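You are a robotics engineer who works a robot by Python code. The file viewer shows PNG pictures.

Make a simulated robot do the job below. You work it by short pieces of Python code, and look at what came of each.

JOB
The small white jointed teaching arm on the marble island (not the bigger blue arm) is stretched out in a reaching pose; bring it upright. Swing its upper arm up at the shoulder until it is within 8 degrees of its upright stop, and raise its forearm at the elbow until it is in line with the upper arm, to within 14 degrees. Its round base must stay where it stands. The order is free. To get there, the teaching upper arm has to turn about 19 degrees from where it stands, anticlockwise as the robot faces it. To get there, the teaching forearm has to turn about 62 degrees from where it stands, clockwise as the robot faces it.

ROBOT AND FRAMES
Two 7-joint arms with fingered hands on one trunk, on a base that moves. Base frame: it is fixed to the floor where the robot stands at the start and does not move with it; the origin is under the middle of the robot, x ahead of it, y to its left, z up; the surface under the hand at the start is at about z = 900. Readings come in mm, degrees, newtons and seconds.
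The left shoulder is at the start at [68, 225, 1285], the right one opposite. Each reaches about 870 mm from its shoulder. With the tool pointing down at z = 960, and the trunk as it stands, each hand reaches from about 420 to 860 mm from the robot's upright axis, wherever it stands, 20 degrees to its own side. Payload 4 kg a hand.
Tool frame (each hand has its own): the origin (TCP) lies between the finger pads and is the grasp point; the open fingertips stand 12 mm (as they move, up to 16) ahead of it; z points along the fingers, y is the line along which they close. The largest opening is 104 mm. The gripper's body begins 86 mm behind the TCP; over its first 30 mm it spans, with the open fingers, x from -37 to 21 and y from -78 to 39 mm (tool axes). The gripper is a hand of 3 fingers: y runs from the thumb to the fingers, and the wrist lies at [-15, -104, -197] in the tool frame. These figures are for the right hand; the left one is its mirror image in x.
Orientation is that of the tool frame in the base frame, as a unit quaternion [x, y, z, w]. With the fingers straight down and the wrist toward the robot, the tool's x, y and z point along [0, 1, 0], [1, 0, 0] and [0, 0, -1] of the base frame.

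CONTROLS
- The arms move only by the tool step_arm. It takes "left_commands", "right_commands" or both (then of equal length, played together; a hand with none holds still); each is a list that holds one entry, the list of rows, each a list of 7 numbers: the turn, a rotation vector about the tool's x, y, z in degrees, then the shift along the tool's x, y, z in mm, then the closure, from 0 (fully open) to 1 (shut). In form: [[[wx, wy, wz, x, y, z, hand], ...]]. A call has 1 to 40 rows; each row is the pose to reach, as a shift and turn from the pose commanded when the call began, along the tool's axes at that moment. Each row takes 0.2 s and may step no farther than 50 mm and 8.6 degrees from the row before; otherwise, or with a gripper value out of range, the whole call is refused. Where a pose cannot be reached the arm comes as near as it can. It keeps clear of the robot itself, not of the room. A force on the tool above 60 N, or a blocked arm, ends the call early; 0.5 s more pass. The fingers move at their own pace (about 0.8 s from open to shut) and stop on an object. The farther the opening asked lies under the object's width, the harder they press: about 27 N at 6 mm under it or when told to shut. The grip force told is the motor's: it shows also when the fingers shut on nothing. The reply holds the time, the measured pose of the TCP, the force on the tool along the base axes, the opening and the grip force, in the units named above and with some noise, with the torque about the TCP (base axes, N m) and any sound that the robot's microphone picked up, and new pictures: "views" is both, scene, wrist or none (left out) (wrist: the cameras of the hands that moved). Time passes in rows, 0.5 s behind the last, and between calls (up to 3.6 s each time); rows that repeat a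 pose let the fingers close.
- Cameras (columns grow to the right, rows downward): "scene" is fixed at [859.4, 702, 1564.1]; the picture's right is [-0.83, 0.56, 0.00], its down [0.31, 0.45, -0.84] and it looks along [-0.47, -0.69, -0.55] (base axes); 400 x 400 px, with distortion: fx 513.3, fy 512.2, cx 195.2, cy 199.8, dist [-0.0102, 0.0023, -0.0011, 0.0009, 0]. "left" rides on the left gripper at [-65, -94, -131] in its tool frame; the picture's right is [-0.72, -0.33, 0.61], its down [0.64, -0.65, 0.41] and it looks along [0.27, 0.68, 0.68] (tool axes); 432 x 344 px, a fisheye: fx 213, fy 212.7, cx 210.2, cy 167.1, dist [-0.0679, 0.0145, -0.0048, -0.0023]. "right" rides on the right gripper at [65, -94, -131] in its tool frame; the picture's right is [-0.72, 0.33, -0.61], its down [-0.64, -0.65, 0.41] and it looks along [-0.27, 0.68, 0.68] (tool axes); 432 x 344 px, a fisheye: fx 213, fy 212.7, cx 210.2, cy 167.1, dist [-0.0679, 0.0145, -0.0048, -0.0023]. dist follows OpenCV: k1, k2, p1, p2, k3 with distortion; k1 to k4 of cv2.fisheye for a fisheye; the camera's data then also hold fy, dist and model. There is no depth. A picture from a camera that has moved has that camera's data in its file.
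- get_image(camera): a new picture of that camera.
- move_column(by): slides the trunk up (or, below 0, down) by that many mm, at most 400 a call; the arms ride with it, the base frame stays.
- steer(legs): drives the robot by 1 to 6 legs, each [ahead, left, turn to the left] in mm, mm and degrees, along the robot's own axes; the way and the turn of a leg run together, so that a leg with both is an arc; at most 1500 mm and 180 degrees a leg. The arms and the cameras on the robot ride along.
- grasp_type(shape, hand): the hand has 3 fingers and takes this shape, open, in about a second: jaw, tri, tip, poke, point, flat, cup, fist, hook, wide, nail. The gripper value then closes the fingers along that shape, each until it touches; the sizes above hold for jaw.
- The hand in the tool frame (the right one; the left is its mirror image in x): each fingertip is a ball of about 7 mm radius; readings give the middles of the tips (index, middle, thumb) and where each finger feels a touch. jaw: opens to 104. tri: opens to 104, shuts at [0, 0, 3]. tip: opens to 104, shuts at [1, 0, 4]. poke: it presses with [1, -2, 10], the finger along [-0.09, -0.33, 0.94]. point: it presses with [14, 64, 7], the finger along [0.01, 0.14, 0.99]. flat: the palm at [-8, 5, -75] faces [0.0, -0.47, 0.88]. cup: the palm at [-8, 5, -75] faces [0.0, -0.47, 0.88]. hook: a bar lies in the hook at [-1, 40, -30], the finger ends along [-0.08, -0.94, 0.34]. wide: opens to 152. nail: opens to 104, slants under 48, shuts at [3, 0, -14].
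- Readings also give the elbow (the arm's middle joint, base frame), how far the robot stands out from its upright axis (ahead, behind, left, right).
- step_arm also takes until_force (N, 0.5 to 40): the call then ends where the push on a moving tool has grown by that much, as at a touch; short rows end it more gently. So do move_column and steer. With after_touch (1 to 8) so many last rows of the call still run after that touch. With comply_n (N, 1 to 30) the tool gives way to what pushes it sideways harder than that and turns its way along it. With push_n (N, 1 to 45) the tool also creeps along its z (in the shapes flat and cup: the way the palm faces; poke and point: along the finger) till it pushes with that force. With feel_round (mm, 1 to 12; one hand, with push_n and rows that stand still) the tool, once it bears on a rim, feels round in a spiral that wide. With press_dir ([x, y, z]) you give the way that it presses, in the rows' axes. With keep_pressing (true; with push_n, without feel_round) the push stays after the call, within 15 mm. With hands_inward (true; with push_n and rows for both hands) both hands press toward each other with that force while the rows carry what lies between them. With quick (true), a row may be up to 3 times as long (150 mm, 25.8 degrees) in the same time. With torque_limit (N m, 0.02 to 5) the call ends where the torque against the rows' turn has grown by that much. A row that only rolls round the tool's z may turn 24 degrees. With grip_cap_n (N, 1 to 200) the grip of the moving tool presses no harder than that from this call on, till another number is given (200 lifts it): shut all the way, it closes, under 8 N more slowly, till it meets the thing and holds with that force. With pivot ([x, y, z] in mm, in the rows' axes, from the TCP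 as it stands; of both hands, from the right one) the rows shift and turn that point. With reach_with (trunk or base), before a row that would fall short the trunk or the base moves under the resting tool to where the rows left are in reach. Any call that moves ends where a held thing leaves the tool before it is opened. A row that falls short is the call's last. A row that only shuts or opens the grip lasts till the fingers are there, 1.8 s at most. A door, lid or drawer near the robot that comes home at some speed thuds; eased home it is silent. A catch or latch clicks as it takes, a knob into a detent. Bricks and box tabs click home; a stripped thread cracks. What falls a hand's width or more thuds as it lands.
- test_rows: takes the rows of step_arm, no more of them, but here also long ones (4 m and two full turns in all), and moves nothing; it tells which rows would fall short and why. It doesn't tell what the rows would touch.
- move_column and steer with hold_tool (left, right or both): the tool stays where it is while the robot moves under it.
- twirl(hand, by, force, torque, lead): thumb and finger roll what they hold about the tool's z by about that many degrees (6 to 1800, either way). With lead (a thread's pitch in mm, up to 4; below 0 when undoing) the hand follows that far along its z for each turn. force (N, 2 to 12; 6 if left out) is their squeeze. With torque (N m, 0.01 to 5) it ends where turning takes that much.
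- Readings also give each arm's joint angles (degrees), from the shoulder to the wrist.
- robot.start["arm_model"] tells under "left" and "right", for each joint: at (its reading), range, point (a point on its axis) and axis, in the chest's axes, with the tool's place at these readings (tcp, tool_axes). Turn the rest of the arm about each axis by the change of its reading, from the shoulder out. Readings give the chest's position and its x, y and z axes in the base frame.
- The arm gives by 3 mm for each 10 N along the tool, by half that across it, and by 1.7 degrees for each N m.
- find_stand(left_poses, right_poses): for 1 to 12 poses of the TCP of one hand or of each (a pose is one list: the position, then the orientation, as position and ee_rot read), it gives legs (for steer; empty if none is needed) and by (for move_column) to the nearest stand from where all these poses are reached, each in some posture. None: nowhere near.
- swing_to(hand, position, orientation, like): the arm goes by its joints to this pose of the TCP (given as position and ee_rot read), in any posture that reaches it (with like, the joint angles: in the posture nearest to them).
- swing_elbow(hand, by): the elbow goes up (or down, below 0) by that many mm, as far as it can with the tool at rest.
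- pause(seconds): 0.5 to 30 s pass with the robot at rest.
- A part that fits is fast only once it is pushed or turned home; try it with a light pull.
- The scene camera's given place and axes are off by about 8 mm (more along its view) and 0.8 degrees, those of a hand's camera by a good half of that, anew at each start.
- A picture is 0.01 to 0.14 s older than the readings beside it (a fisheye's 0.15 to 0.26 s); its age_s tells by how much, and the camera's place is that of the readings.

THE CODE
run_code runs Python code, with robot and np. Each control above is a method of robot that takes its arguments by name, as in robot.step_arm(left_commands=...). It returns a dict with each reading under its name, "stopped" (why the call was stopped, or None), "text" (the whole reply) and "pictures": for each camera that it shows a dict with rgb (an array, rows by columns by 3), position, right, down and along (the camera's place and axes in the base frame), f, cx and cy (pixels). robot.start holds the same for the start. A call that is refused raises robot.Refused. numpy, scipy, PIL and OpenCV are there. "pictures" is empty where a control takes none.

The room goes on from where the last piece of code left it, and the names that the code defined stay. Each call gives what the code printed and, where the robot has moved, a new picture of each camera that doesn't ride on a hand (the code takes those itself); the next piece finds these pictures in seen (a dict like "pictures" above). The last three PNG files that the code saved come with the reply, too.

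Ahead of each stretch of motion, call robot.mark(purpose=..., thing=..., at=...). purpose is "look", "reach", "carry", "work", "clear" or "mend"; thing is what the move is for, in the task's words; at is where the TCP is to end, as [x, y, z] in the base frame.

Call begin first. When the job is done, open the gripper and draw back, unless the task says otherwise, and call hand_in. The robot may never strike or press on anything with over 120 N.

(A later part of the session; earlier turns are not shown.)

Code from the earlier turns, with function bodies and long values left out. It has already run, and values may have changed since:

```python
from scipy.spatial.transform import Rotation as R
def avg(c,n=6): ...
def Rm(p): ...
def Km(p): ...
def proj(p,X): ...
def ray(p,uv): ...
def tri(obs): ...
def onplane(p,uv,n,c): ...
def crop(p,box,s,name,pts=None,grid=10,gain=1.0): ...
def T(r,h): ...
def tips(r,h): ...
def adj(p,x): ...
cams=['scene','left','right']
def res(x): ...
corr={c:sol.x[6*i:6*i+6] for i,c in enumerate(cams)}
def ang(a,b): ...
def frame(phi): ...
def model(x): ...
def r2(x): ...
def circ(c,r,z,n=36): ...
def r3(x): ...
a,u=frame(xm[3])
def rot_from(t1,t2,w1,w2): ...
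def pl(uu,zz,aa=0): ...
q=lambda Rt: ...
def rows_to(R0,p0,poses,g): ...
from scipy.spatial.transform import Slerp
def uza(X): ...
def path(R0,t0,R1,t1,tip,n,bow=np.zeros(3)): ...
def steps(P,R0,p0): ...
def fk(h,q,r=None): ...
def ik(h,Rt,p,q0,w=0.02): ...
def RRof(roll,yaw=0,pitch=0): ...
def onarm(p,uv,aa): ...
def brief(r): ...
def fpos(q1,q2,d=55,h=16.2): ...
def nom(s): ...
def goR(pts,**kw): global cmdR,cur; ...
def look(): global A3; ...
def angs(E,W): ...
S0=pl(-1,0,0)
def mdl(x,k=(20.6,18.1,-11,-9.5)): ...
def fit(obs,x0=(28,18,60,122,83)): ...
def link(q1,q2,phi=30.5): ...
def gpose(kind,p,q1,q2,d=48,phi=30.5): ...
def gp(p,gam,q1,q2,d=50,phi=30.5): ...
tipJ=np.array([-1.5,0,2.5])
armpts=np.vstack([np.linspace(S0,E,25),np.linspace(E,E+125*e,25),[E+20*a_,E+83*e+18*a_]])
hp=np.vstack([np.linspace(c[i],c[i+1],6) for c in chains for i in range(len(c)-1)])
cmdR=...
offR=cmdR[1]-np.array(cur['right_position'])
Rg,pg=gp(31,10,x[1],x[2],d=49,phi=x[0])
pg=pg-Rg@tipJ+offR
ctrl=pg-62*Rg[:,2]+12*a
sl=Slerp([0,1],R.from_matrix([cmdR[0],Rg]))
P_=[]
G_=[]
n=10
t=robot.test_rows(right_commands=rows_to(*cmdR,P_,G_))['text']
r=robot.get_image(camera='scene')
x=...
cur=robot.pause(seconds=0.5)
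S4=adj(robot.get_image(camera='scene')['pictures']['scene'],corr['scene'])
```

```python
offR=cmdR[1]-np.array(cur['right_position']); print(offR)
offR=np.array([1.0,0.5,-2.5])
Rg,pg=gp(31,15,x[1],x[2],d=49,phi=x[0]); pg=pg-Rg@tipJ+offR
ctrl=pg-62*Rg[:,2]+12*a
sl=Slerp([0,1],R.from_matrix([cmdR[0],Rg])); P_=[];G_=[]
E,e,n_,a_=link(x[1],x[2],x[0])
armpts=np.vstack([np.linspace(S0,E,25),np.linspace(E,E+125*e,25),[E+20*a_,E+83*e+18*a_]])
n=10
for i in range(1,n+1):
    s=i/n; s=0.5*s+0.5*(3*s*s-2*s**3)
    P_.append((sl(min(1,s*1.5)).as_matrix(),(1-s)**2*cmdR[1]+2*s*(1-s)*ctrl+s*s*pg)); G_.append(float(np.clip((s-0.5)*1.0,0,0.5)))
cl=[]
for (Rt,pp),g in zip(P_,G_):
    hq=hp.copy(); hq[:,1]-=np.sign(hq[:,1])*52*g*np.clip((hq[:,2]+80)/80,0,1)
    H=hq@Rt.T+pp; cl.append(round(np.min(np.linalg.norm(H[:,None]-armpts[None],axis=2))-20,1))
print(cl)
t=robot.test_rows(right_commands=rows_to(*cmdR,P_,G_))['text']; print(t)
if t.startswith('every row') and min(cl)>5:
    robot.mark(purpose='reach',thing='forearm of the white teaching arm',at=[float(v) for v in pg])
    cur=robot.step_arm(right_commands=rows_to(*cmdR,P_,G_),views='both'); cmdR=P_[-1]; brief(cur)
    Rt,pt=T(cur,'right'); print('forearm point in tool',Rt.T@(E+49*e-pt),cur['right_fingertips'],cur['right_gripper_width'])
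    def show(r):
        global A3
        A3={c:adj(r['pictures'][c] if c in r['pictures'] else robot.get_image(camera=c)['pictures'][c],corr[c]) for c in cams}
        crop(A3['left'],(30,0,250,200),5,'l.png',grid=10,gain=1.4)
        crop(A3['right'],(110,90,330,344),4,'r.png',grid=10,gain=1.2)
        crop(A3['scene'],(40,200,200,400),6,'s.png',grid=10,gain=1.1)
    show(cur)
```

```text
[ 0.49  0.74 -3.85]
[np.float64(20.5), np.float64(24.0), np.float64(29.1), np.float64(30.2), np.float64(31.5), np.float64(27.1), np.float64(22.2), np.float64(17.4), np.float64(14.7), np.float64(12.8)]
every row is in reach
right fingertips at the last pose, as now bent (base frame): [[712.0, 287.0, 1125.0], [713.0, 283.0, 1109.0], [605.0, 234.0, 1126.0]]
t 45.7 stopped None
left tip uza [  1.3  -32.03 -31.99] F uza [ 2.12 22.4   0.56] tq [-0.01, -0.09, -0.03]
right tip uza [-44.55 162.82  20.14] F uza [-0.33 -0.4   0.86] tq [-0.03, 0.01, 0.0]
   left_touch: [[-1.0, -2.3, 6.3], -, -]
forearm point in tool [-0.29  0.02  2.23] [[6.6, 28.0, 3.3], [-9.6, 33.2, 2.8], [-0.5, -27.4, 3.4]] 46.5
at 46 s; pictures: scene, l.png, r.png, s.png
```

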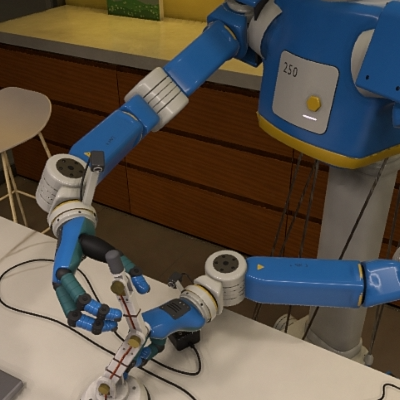

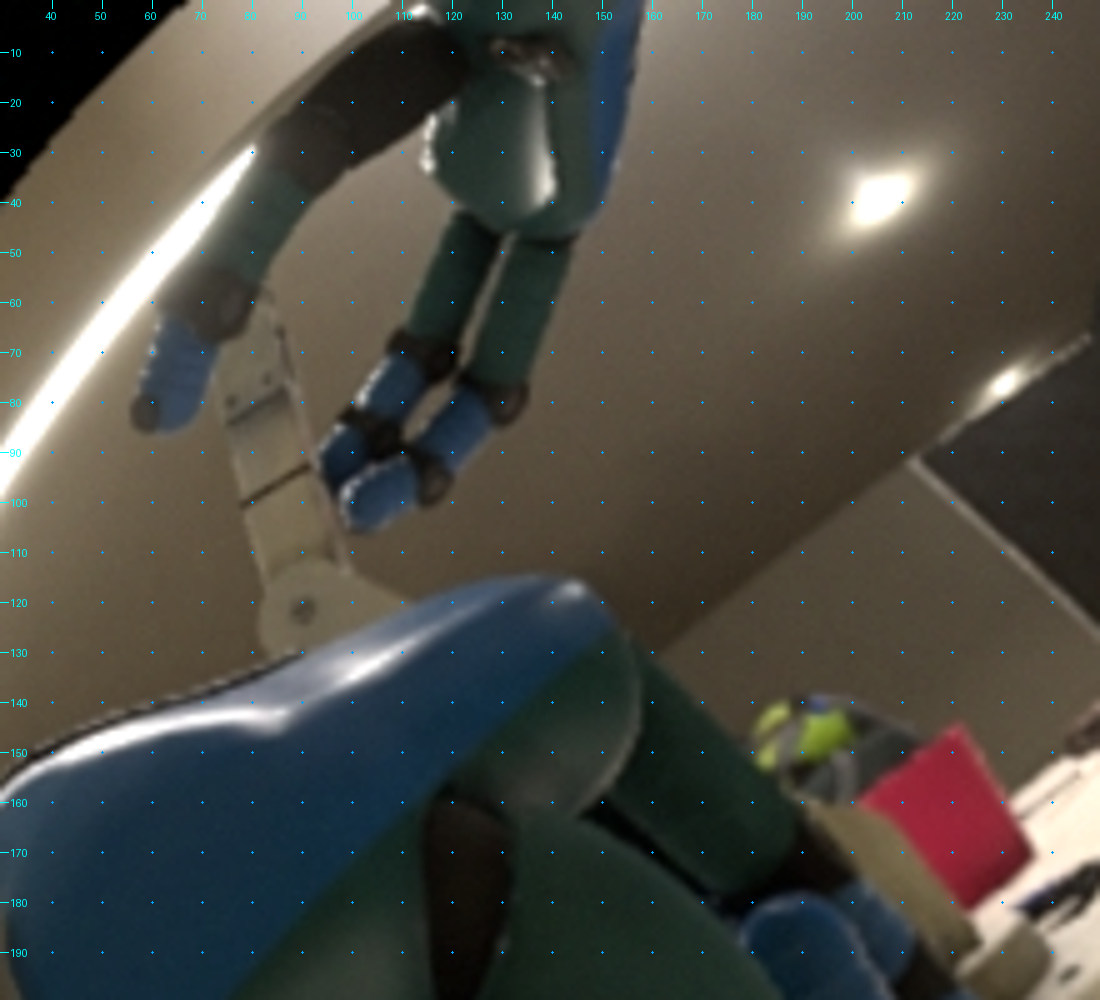

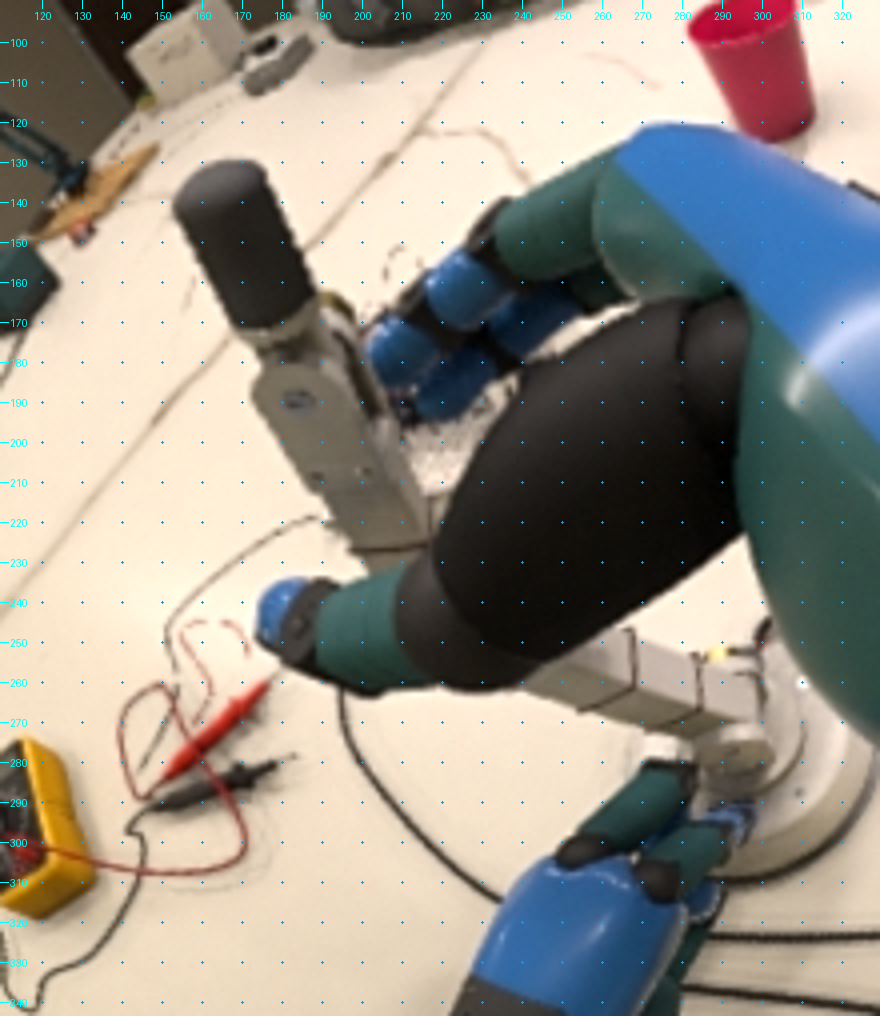

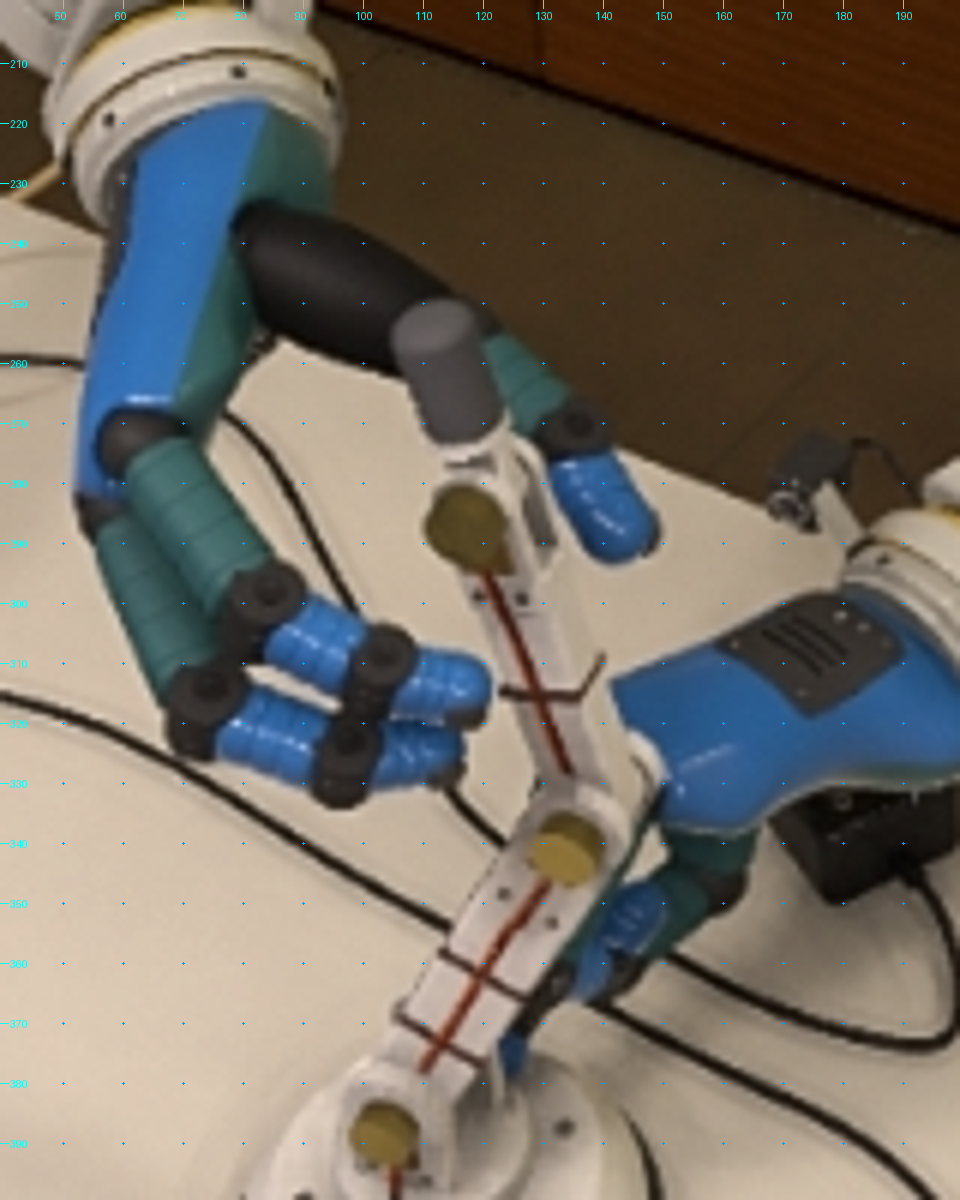

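```python
x=fit([(A3['scene'],'ke',(133.5,341)),(A3['scene'],'kw',(116.5,287.3)),(A3['right'],'sw',(184,189.5)),(A3['left'],'se',(90,121.3))],x0=(35,-25,11,122,83))
E,e,n_,a_=link(x[1],x[2],x[0])
offR=cmdR[1]-np.array(cur['right_position']); print(offR)
for p_,gam in [(28,11),(31,12),(31,15)]:
    Rg,pg=gp(p_,gam,x[1],x[2],d=48,phi=x[0]); pg=pg-Rg@np.array([-1.5,0,2.0])
    cs=(np.array([[6.3,15,3.5],[-10.5,15,3.5],[0,-15,3.3]])@Rg.T+pg-E); print(np.c_[cs@n_,cs@e,cs@a_])
    pg=pg+offR
    t=robot.test_rows(right_commands=rows_to(*cmdR,[(Rg,pg)],0.5))['text']; print(t)
    if t.startswith('every row'): break
P_=path(*cmdR,Rg,pg,np.zeros(3),2)+[(Rg,pg)]*3
cur=robot.step_arm(right_commands=rows_to(*cmdR,P_,[0.55,0.62,0.8,1,1]),grip_cap_n=14,views='both'); cmdR=P_[-1]; brief(cur); print(cur['text'])
show(cur)
```

```text
phi,q1,q2,L1,L2 [ 38.74 -25.6   12.49 122.53  83.38] bend 38.1 res [ 0.5  0.1 -1.5  0.9 -0.7  0.9  0.4 -0.8  0.5  0.5  0.7]
[ 1.02  0.68 -1.27]
[[ -2.03  54.18  15.68]
 [  5.71  39.35  14.17]
 [ -4.68  48.71 -14.37]]
every row is in reach
right fingertips at the last pose, as now bent (base frame): [[683.0, 276.0, 1127.0], [689.0, 274.0, 1111.0], [635.0, 249.0, 1123.0]]
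t 47.3 stopped None
left tip uza [  1.3  -32.03 -31.99] F uza [ 3.08 23.1   1.07] tq [-0.01, -0.09, -0.02]
right tip uza [-46.88 163.56   6.65] F uza [-0.23 -0.8  -0.22] tq [0.02, 0.0, 0.0]
   left_mean force: [1.48, -1.26, 22.86]
   left_touch: [[-0.6, -1.7, 5.9], -, -]
   right_mean force: [0.26, -0.13, -0.04]
   right_touch: [[5.7, 10.3, 1.1], -, -]
   right hand out of reach, approached as far as the arm can: row 5 (row 5: joint 7 at its end (1 is at the shoulder); short by 4.0 mm and 2.0 degrees)
clock: 47.3
left_position: [656.6, 212.2, 933.4]
left_ee_rot: [0.557, 0.734, 0.285, 0.265]
left_wrist_force: [2.4, -2.2, 23.1]
left_mean force: [1.48, -1.26, 22.86]
left_still pressing with: 22
left_ft_torque: [-0.01, -0.09, -0.02]
left_gripper_width: 0.0
left_grip_force: 0.1
left_shape: poke
left_fingertips: [[-2.3, 0.0, 3.0], [8.9, -4.2, -47.1], [-5.6, -3.9, -41.1]]
left_touch: [[-0.6, -1.7, 5.9], -, -]
left_joint angles: [18.1, 33.5, -40.2, 96.0, -45.5, -55.0, 91.7]
left_elbow: [193.7, 378.4, 1030.9]
right_position: [658.1, 259.0, 1122.8]
right_ee_rot: [0.436, 0.677, 0.296, -0.514]
right_wrist_force: [-0.3, 0.1, -0.8]
right_mean force: [0.26, -0.13, -0.04]
right_ft_torque: [0.02, 0.0, 0.0]
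right_gripper_width: 19.9
right_grip_force: 0.1
right_shape: jaw
right_fingertips: [[6.4, 16.2, 3.6], [-10.7, 15.3, 3.4], [0.2, -19.1, 3.1]]
right_touch: [[5.7, 10.3, 1.1], -, -]
right_joint angles: [70.2, -6.2, -17.7, 28.8, -87.6, 50.4, -172.8]
right_elbow: [374.2, -112.6, 1190.1]
right hand out of reach, approached as far as the arm can: row 5 (row 5: joint 7 at its end (1 is at the shoulder); short by 4.0 mm and 2.0 degrees)
right joints allow a turn about the tool's z of: [40.0, 0.0]
trunk travel left (down, up): [-700.0, 240.0]
robot x, y, heading: [1.2, 1.3, 0.1]
stands out: [736.0, 340.0, 459.0, 306.0]
chest position: [-1.0, -1.0, 1285.8]
chest axes: [[1.0, 0.0, 0.001], [0.0, 1.0, 0.0005], [-0.001, -0.0005, 1.0]]
at 48 s; pictures: scene, l.png, r.png, s.png
```

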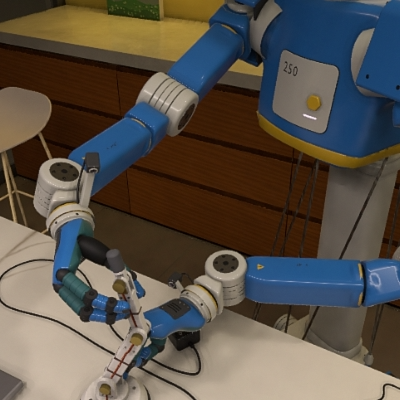

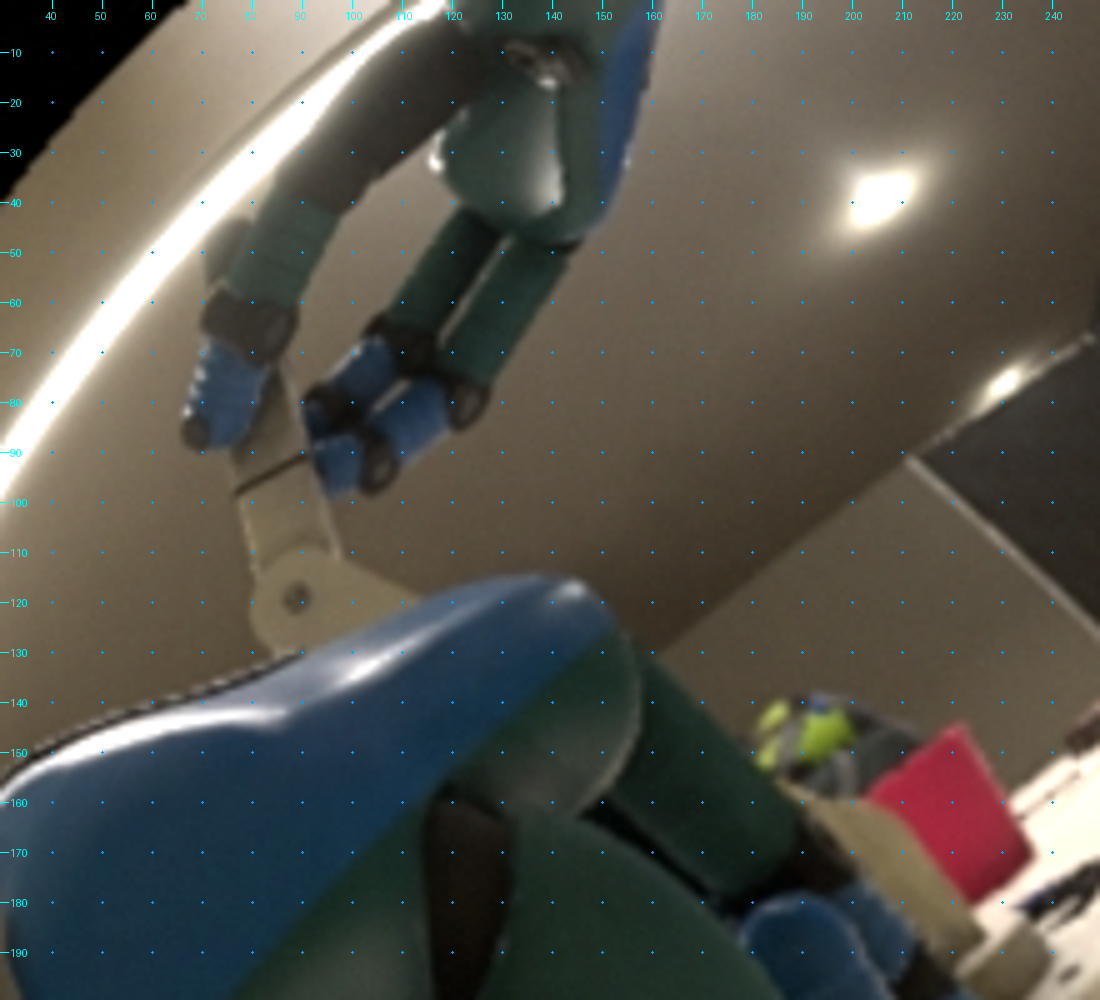

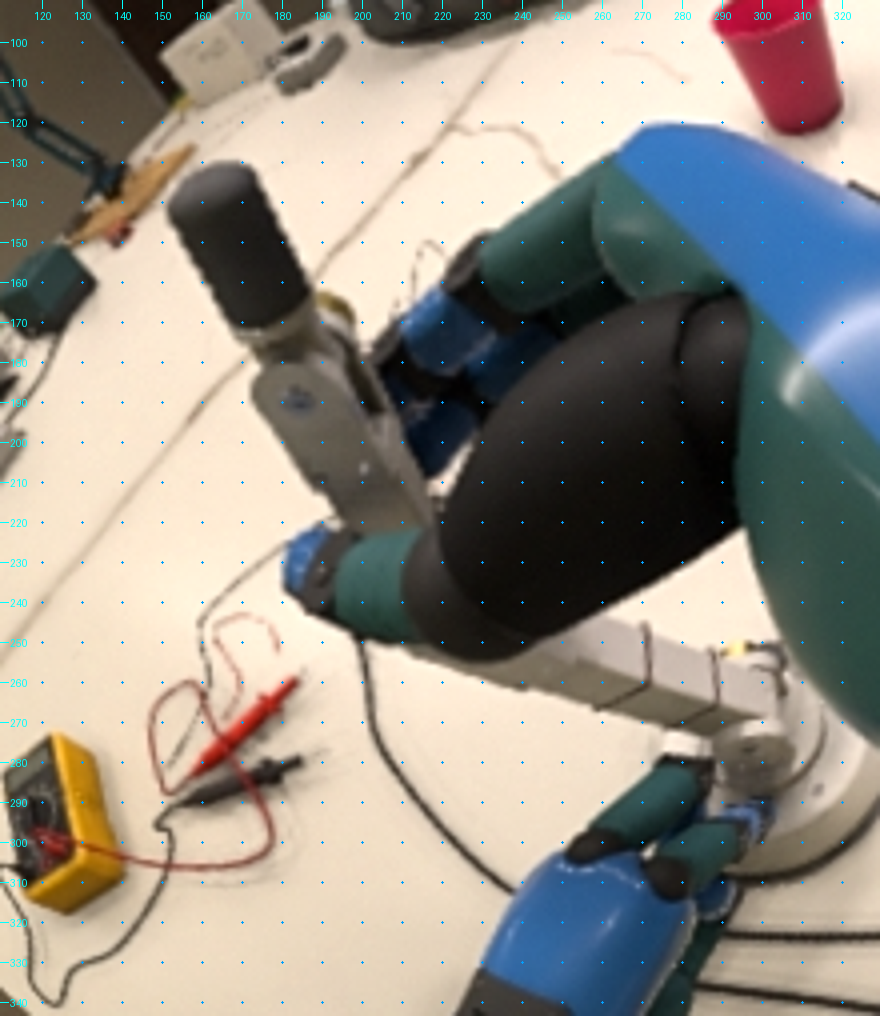

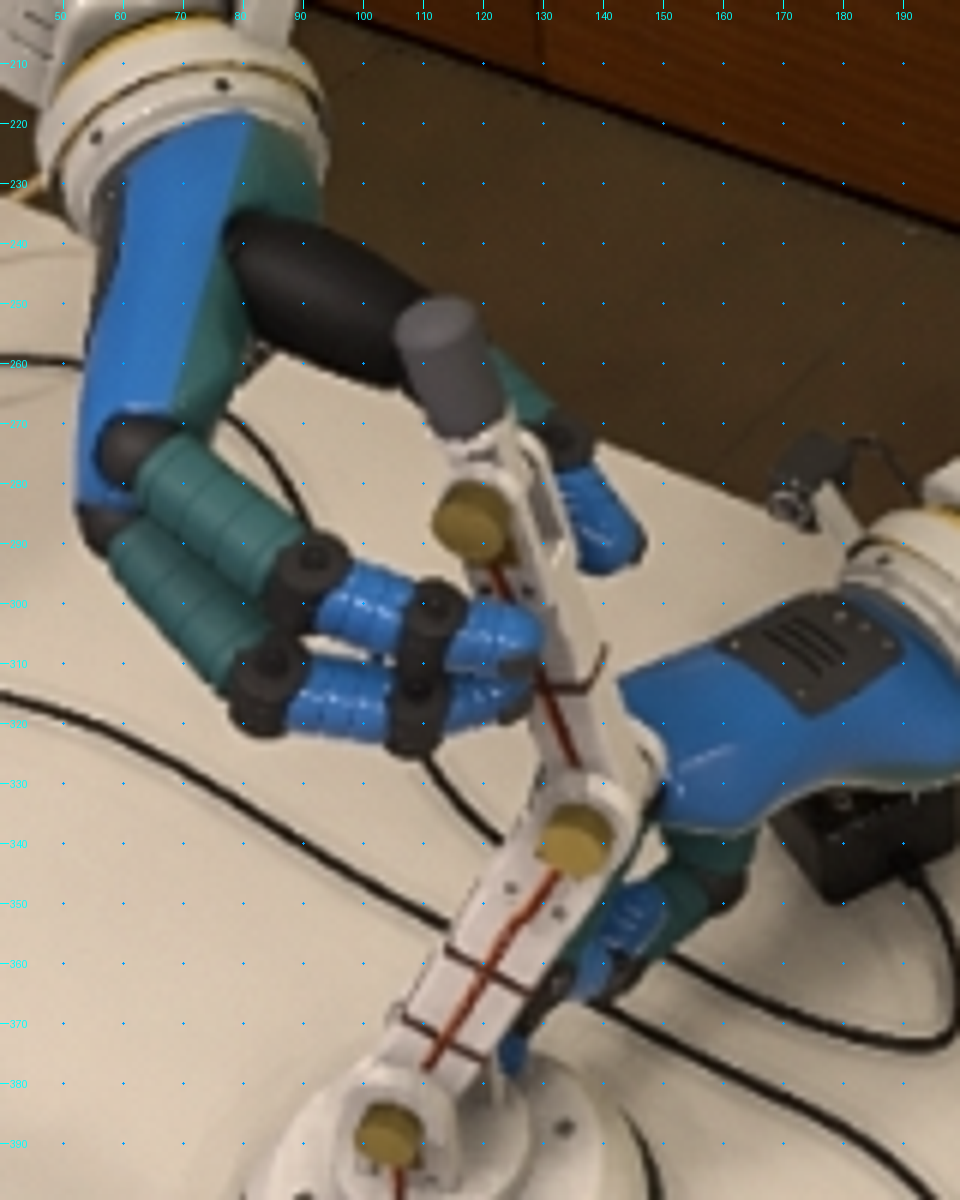

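```python
x=fit([(A3['scene'],'ke',(135.2,339.5)),(A3['scene'],'kw',(117.7,286.3)),(A3['right'],'sw',(184,189.3)),(A3['left'],'se',(89,119))],x0=(40,-25,11,122,83))
def Tlink(q1,q2,phi):
    E,e,n_,a_=link(q1,q2,phi); return np.c_[n_,a_,e],E
def carry(x0,x1,n,Rt,pt):
    Rl,El=Tlink(x0[1],x0[2],x0[0]); Rrel=Rl.T@Rt; prel=Rl.T@(pt-El); out=[]
    for i in range(1,n+1):
        s=i/n; xx=np.array(x0[:3])+(np.array(x1)-np.array(x0[:3]))*s
        Rl,El=Tlink(xx[1],xx[2],xx[0]); out.append((Rl@Rrel,El+Rl@prel))
    return out
Rt,pt=T(cur,'right')
P_=carry(x,(33,-17,11),7,Rt,pt)
t=robot.test_rows(right_commands=rows_to(Rt,pt,P_,1))['text']; print(t)
if t.startswith('every row'):
    robot.mark(purpose='work',thing='straighten the forearm and stand the upper arm of the white teaching arm upright',at=[float(v) for v in carry(x,(29,3,7),1,Rt,pt)[-1][1]])
    cur=robot.step_arm(right_commands=rows_to(Rt,pt,P_,1),until_force=10,views='both'); brief(cur); print(cur['text'])
    R2,p2=T(cur,'right'); print('vs expected',p2-P_[-1][1],np.degrees(R.from_matrix(R2@P_[-1][0].T).as_rotvec()))
    show(cur)
```

```text
phi,q1,q2,L1,L2 [ 41.25 -25.4   11.77 123.2   83.48] bend 37.2 res [ 0.  -0.1 -0.9  0.6 -0.3  1.   0.8 -0.2  1.2  0.7  0.9]
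every row is in reach
right fingertips at the last pose, as now bent (base frame): [[684.0, 259.0, 1134.0], [682.0, 253.0, 1118.0], [656.0, 247.0, 1130.0]]
t 49.7 stopped None
left tip uza [  1.17 -31.83 -31.8 ] F uza [ 1.38 23.   -0.18] tq [-0.02, -0.06, -0.05]
right tip uza [-29.62 170.9    9.82] F uza [-1.04 -1.8   2.72] tq [0.02, -0.01, 0.09]
   left_touch: [[-0.9, -2.0, 6.1], -, -]
   right_touch: [[4.7, 9.8, 0.3], [-11.5, 9.0, 4.3], [0.2, -6.8, 3.0]]
clock: 49.7
left_position: [656.7, 212.4, 933.6]
left_ee_rot: [0.557, 0.734, 0.286, 0.265]
left_wrist_force: [0.5, -1.3, 23.0]
left_still pressing with: 22
left_ft_torque: [-0.02, -0.06, -0.05]
left_gripper_width: 0.0
left_grip_force: 0.1
left_shape: poke
left_fingertips: [[-2.3, 0.0, 3.0], [8.9, -4.2, -47.1], [-5.6, -3.9, -41.1]]
left_touch: [[-0.9, -2.0, 6.1], -, -]
left_joint angles: [18.1, 33.7, -40.1, 96.6, -45.1, -55.3, 91.2]
left_elbow: [196.2, 376.7, 1030.7]
right_position: [671.0, 249.4, 1130.0]
right_ee_rot: [0.483, 0.648, 0.331, -0.487]
right_wrist_force: [1.9, 2.2, -1.8]
right_ft_torque: [0.02, -0.01, 0.09]
right_gripper_width: 12.0
right_grip_force: 13.5
right_shape: jaw
right_fingertips: [[6.0, 12.2, 2.6], [-11.6, 11.8, 3.7], [0.3, -12.4, 2.1]]
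right_touch: [[4.7, 9.8, 0.3], [-11.5, 9.0, 4.3], [0.2, -6.8, 3.0]]
right_joint angles: [64.6, 0.3, -30.3, 45.3, -90.9, 39.6, -155.1]
right_elbow: [371.6, -149.2, 1161.6]
right joints allow a turn about the tool's z of: [50.0, 0.0]
trunk travel left (down, up): [-700.0, 240.0]
robot x, y, heading: [1.2, 1.3, 0.1]
stands out: [740.0, 340.0, 460.0, 303.0]
chest position: [0.9, -0.0, 1283.2]
chest axes: [[1.0, 0.0, 0.0005], [0.0, 1.0, 0.0002], [-0.0005, -0.0002, 1.0]]
vs expected [-0.62  0.1   0.6 ] [ 0.19 -0.09  0.17]
at 50 s; pictures: scene, l.png, r.png, s.png
```

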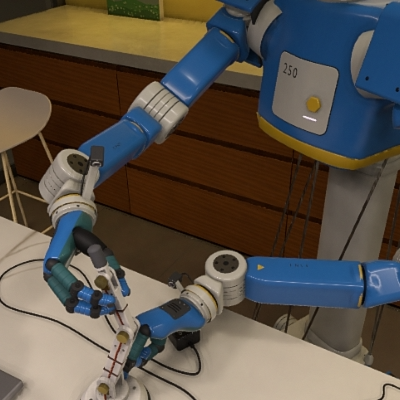

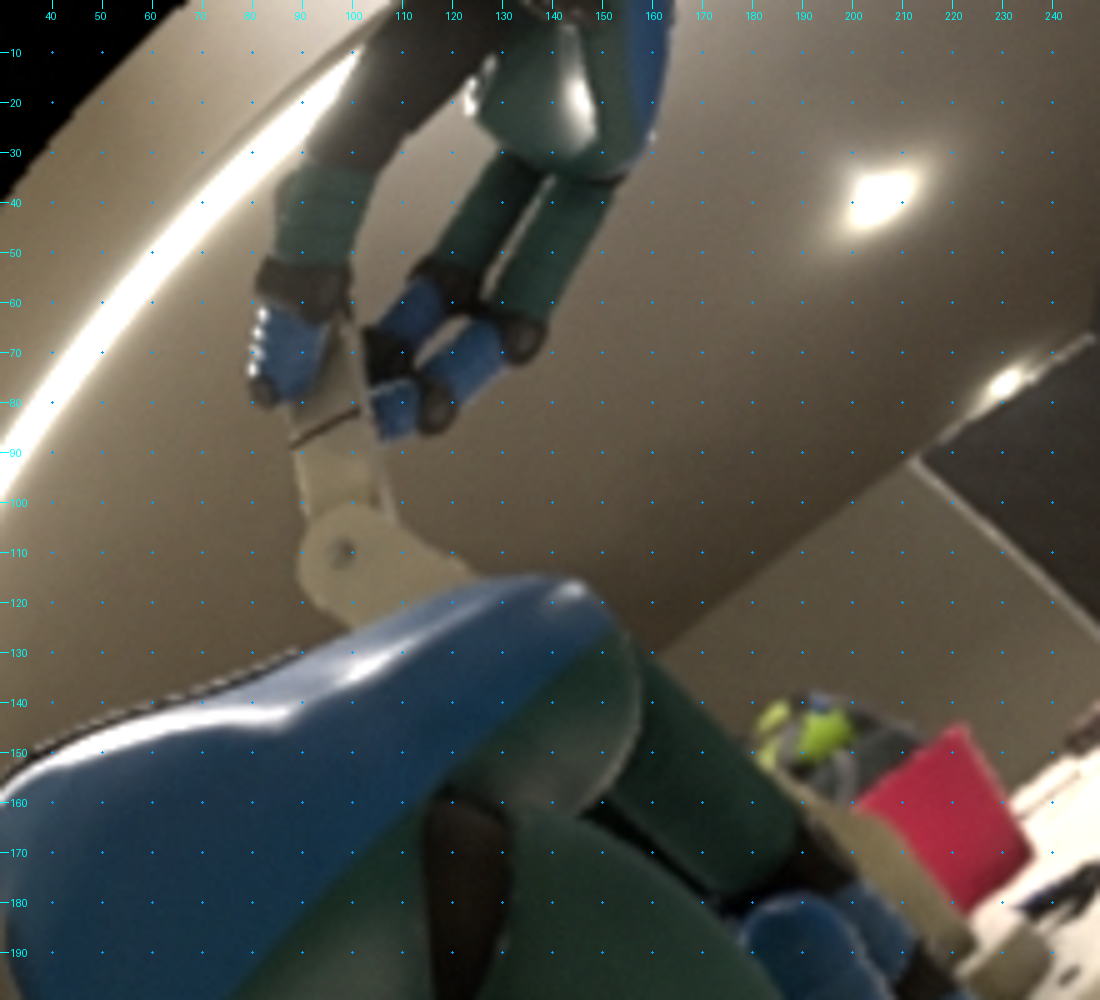

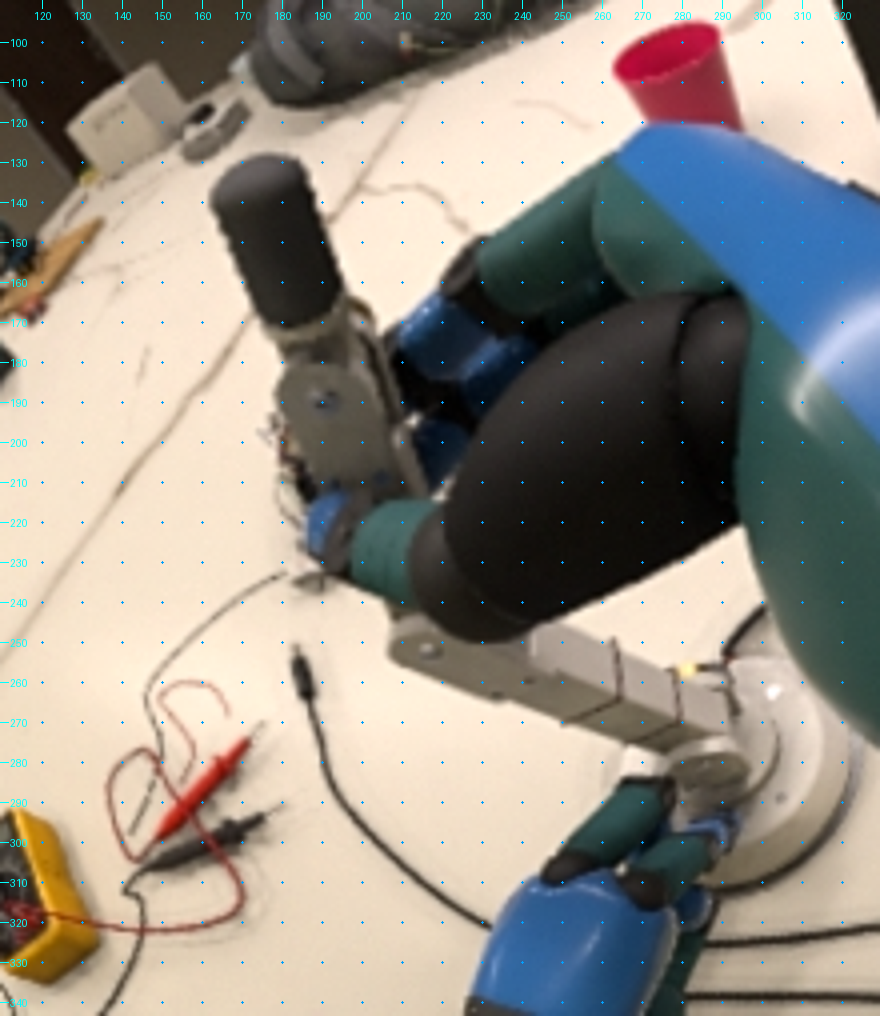

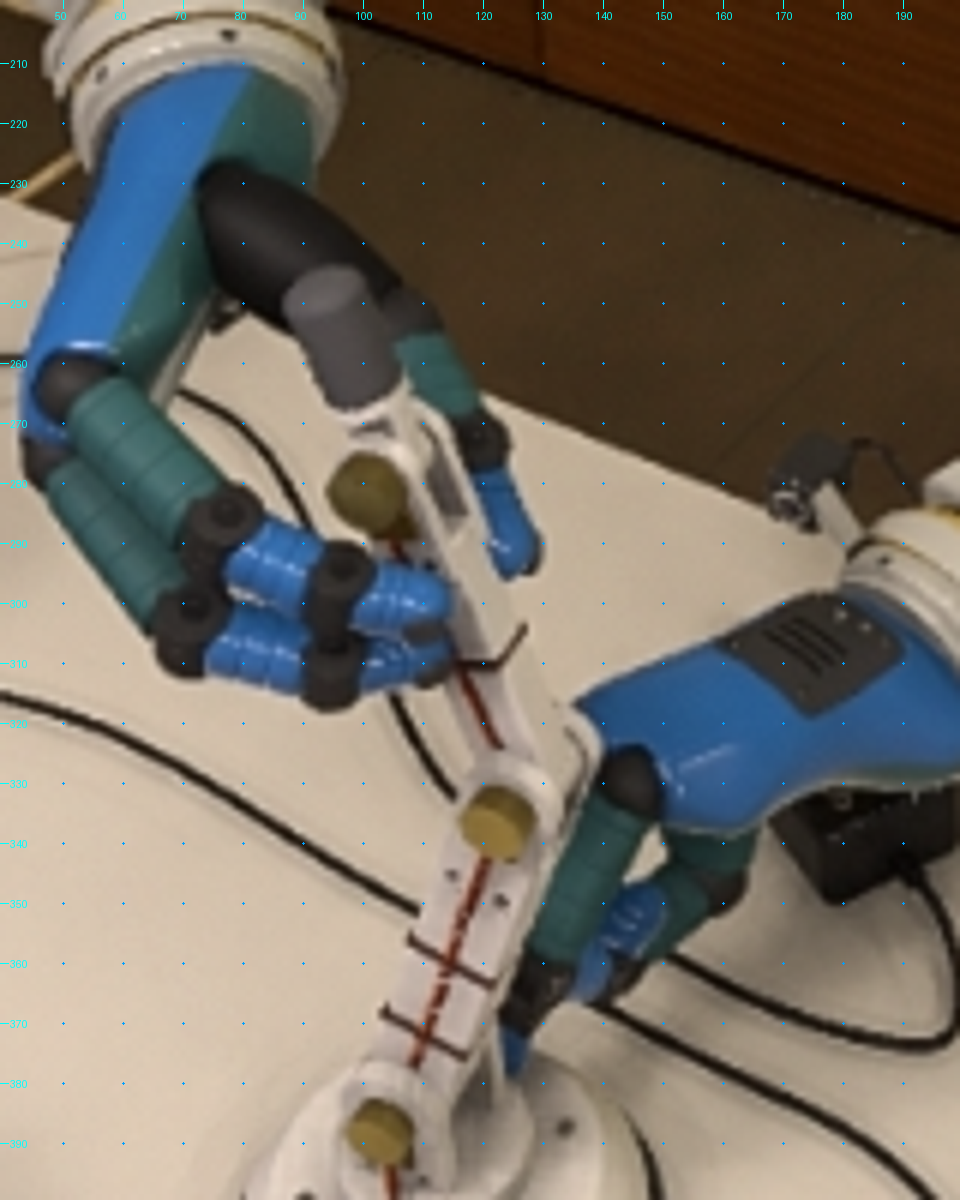

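```python
x=fit([(A3['scene'],'ke',(122,336.5)),(A3['scene'],'kw',(100.3,281.7)),(A3['right'],'sw',(190.7,189)),(A3['right'],'se',(217,251.7)),(A3['left'],'se',(98.3,110))],x0=(35,-18,11,122,83))
```

```text
phi,q1,q2,L1,L2 [ 36.86 -18.74  16.57 122.03  83.19] bend 35.3 res [ 0.6  0.1 -1.3  1.5 -0.7  0.1 -0.4  0.4  0.6 -1.   0.   0.3  0.6]
at 50 s; pictures: none, as the robot has not moved
```

```python
cmdR=P_[-1]; xn=(33,-17,11)
P_=carry(xn,(31,-9,7),7,*cmdR)
P_=[(Rt,p+1.5*a*(i+1)/7) for i,(Rt,p) in enumerate(P_)]
t=robot.test_rows(right_commands=rows_to(*cmdR,P_,1))['text']; print(t)
if t.startswith('every row'):
    cur=robot.step_arm(right_commands=rows_to(*cmdR,P_+[P_[-1]]*2,1),until_force=10,grip_cap_n=25,views='both'); brief(cur); print(cur['text'])
    R2,p2=T(cur,'right'); print('vs expected',p2-P_[-1][1],np.degrees(R.from_matrix(R2@P_[-1][0].T).as_rotvec()))
    cmdR=P_[-1]; xn=(31,-9,7)
    tq=np.array(cur['right_ft_torque']); print('torque u,z,a',tq@u,tq[2],tq@a)
    show(cur)
```

```text
every row is in reach
right fingertips at the last pose, as now bent (base frame): [[690.0, 247.0, 1139.0], [690.0, 241.0, 1123.0], [667.0, 237.0, 1134.0]]
t 51.8 stopped None
left tip uza [  1.03 -31.83 -32.07] F uza [ 1.24 23.6  -1.92] tq [0.02, -0.09, -0.03]
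right tip uza [-17.59 176.93  11.91] F uza [ 0.22 -4.4   2.95] tq [-0.02, -0.01, 0.05]
   left_mean force: [-1.09, -1.85, 23.43]
   left_touch: [[-0.2, -2.2, 7.1], -, -]
   right_mean force: [1.64, 0.99, -4.41]
   right_touch: [[8.2, 7.5, -0.4], [-11.2, 6.4, 3.4], [0.9, -6.5, 3.4]]
clock: 51.8
left_position: [656.4, 212.4, 933.6]
left_ee_rot: [0.557, 0.733, 0.286, 0.265]
left_wrist_force: [-1.1, -2.0, 23.6]
left_mean force: [-1.09, -1.85, 23.43]
left_still pressing with: 22
left_ft_torque: [0.02, -0.09, -0.03]
left_gripper_width: 0.0
left_grip_force: 0.0
left_shape: poke
left_fingertips: [[-2.3, 0.0, 3.0], [8.9, -4.2, -47.1], [-5.6, -3.9, -41.1]]
left_touch: [[-0.2, -2.2, 7.1], -, -]
left_joint angles: [18.1, 33.7, -40.1, 96.7, -45.1, -55.3, 91.1]
left_elbow: [196.2, 376.7, 1030.7]
right_position: [679.7, 238.8, 1133.7]
right_ee_rot: [0.503, 0.657, 0.327, -0.456]
right_wrist_force: [2.7, 1.2, -4.4]
right_mean force: [1.64, 0.99, -4.41]
right_ft_torque: [-0.02, -0.01, 0.05]
right_gripper_width: 9.5
right_grip_force: 24.5
right_shape: jaw
right_fingertips: [[8.8, 11.2, 3.0], [-11.5, 10.8, 3.9], [-0.3, -11.5, 1.9]]
right_touch: [[8.2, 7.5, -0.4], [-11.2, 6.4, 3.4], [0.9, -6.5, 3.4]]
right_joint angles: [65.4, 3.0, -33.4, 48.5, -95.6, 38.4, -148.8]
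right_elbow: [379.6, -164.7, 1165.8]
right joints allow a turn about the tool's z of: [50.0, -10.0]
trunk travel left (down, up): [-700.0, 240.0]
robot x, y, heading: [1.2, 1.3, 0.1]
stands out: [746.0, 340.0, 460.0, 303.0]
chest position: [1.1, 0.1, 1283.2]
chest axes: [[1.0, 0.0, 0.0003], [0.0, 1.0, 0.0002], [-0.0003, -0.0002, 1.0]]
vs expected [-0.77 -0.46 -0.06] [0.11 0.21 0.23]
torque u,z,a -0.0006836180495933958 0.05 -0.022350227434240356
at 52 s; pictures: scene, l.png, r.png, s.png
```

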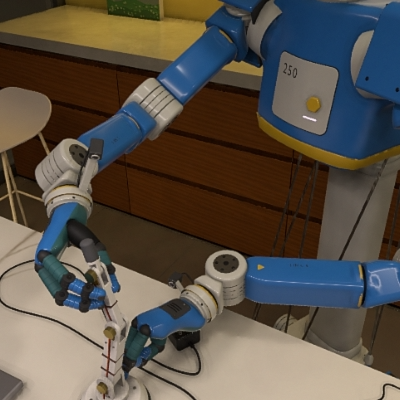

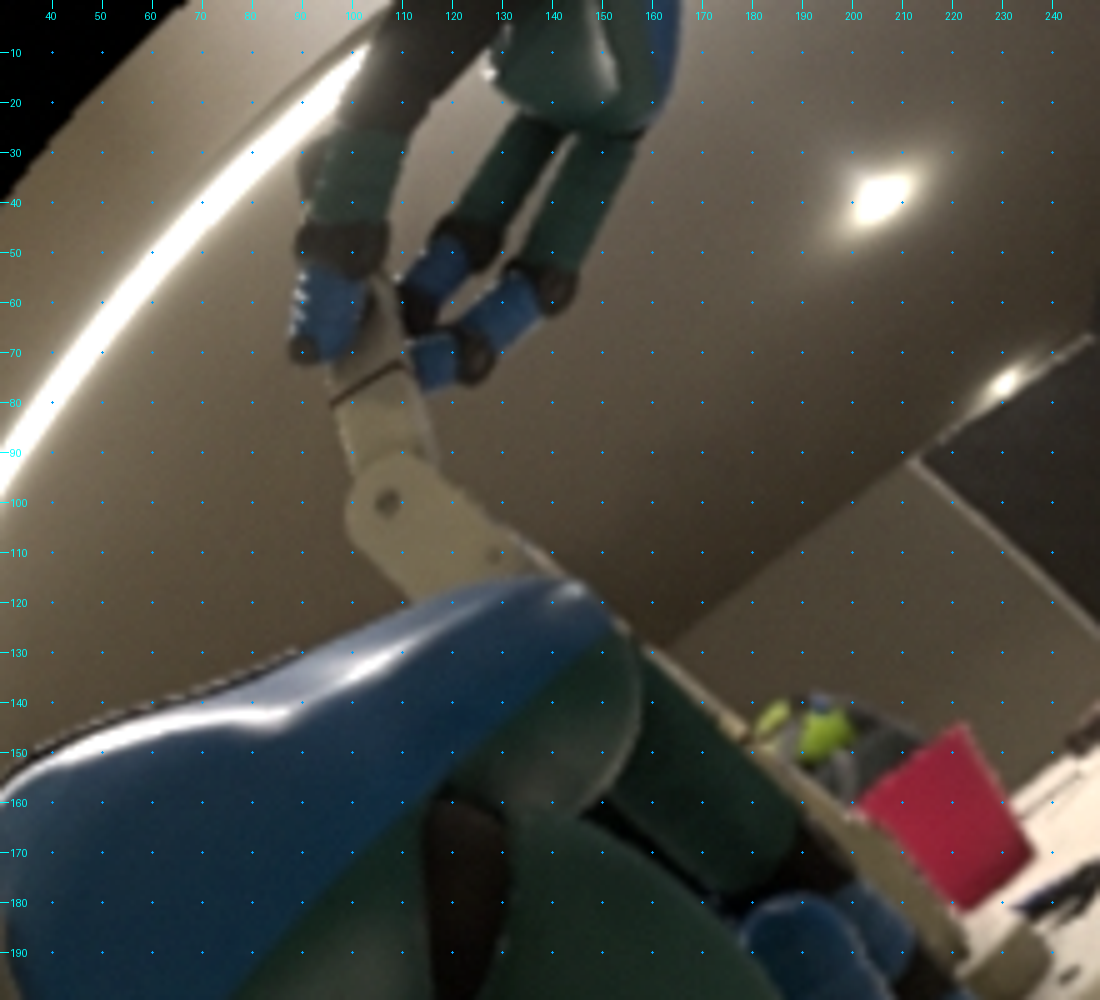

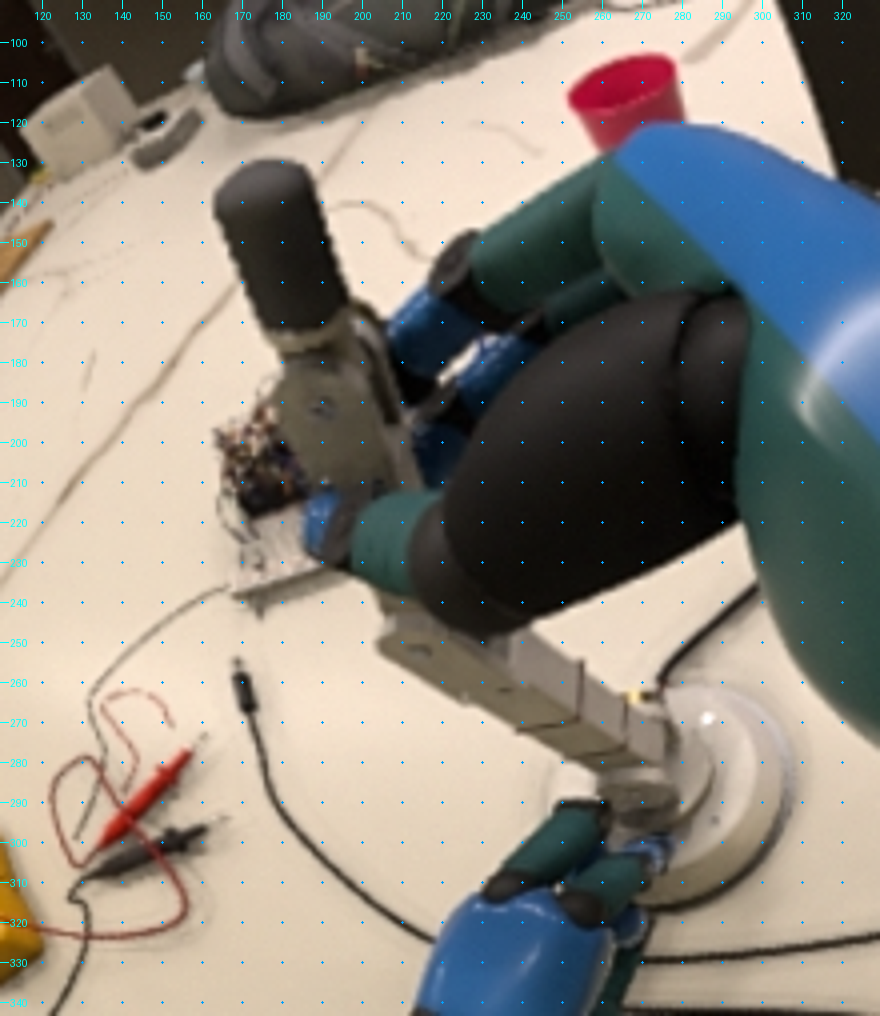

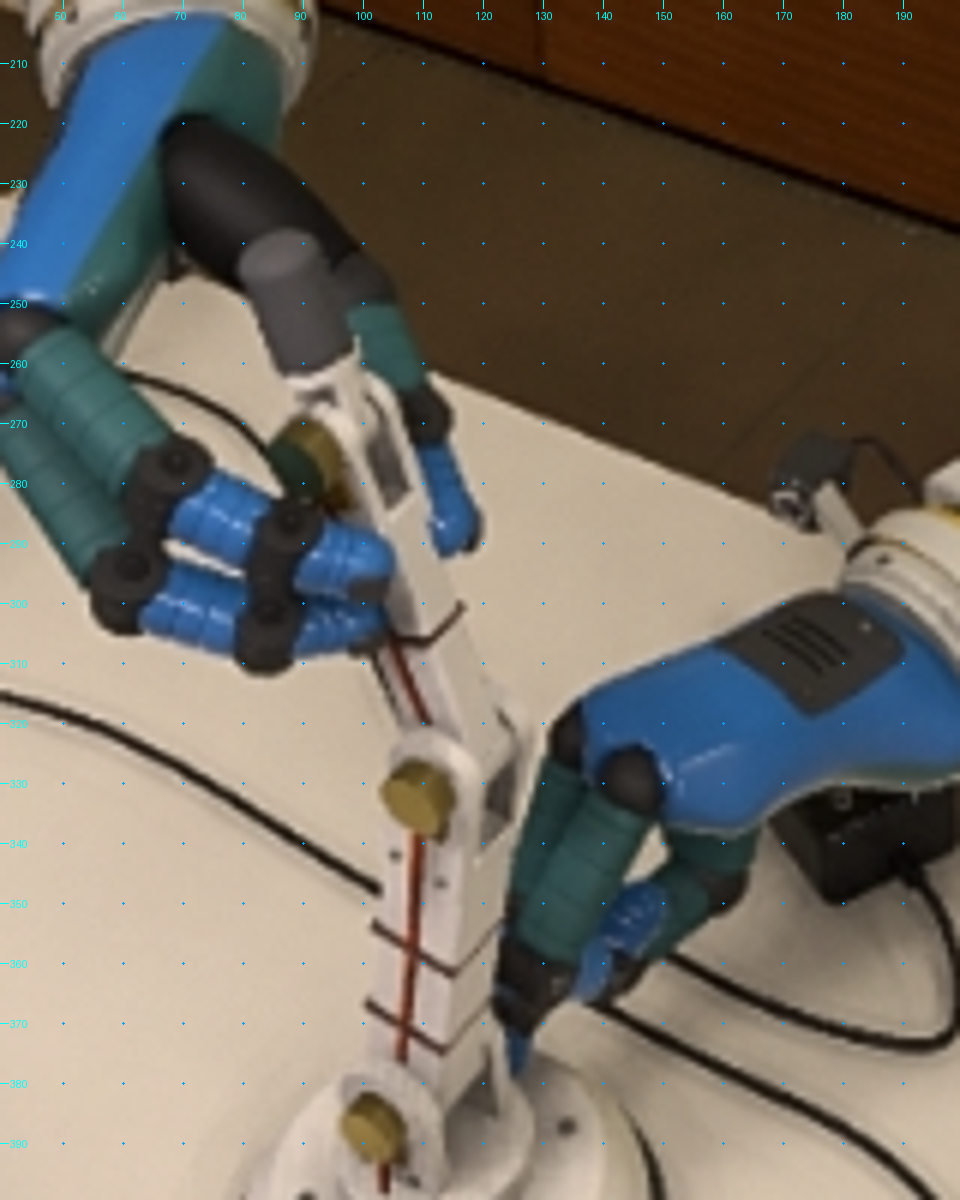

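```python
x=fit([(A3['scene'],'ke',(109,332.5)),(A3['scene'],'kw',(90,277)),(A3['right'],'sw',(190,191.5)),(A3['right'],'se',(214.5,252)),(A3['left'],'se',(107.2,100))],x0=(32,-11,11,122,83))
print('shoulder knob',onarm(A3['scene'],(101.3,387.5),21.5))
```

```text
phi,q1,q2,L1,L2 [ 30.79 -11.6   14.39 122.4   83.35] bend 26.0 res [ 0.1 -0.  -1.9  0.7 -0.8  1.1 -1.1  1.3  1.1 -1.2  0.4  0.5  0.2]
shoulder knob [ 0.8  -0.08 21.5 ]
at 52 s; pictures: none, as the robot has not moved
```

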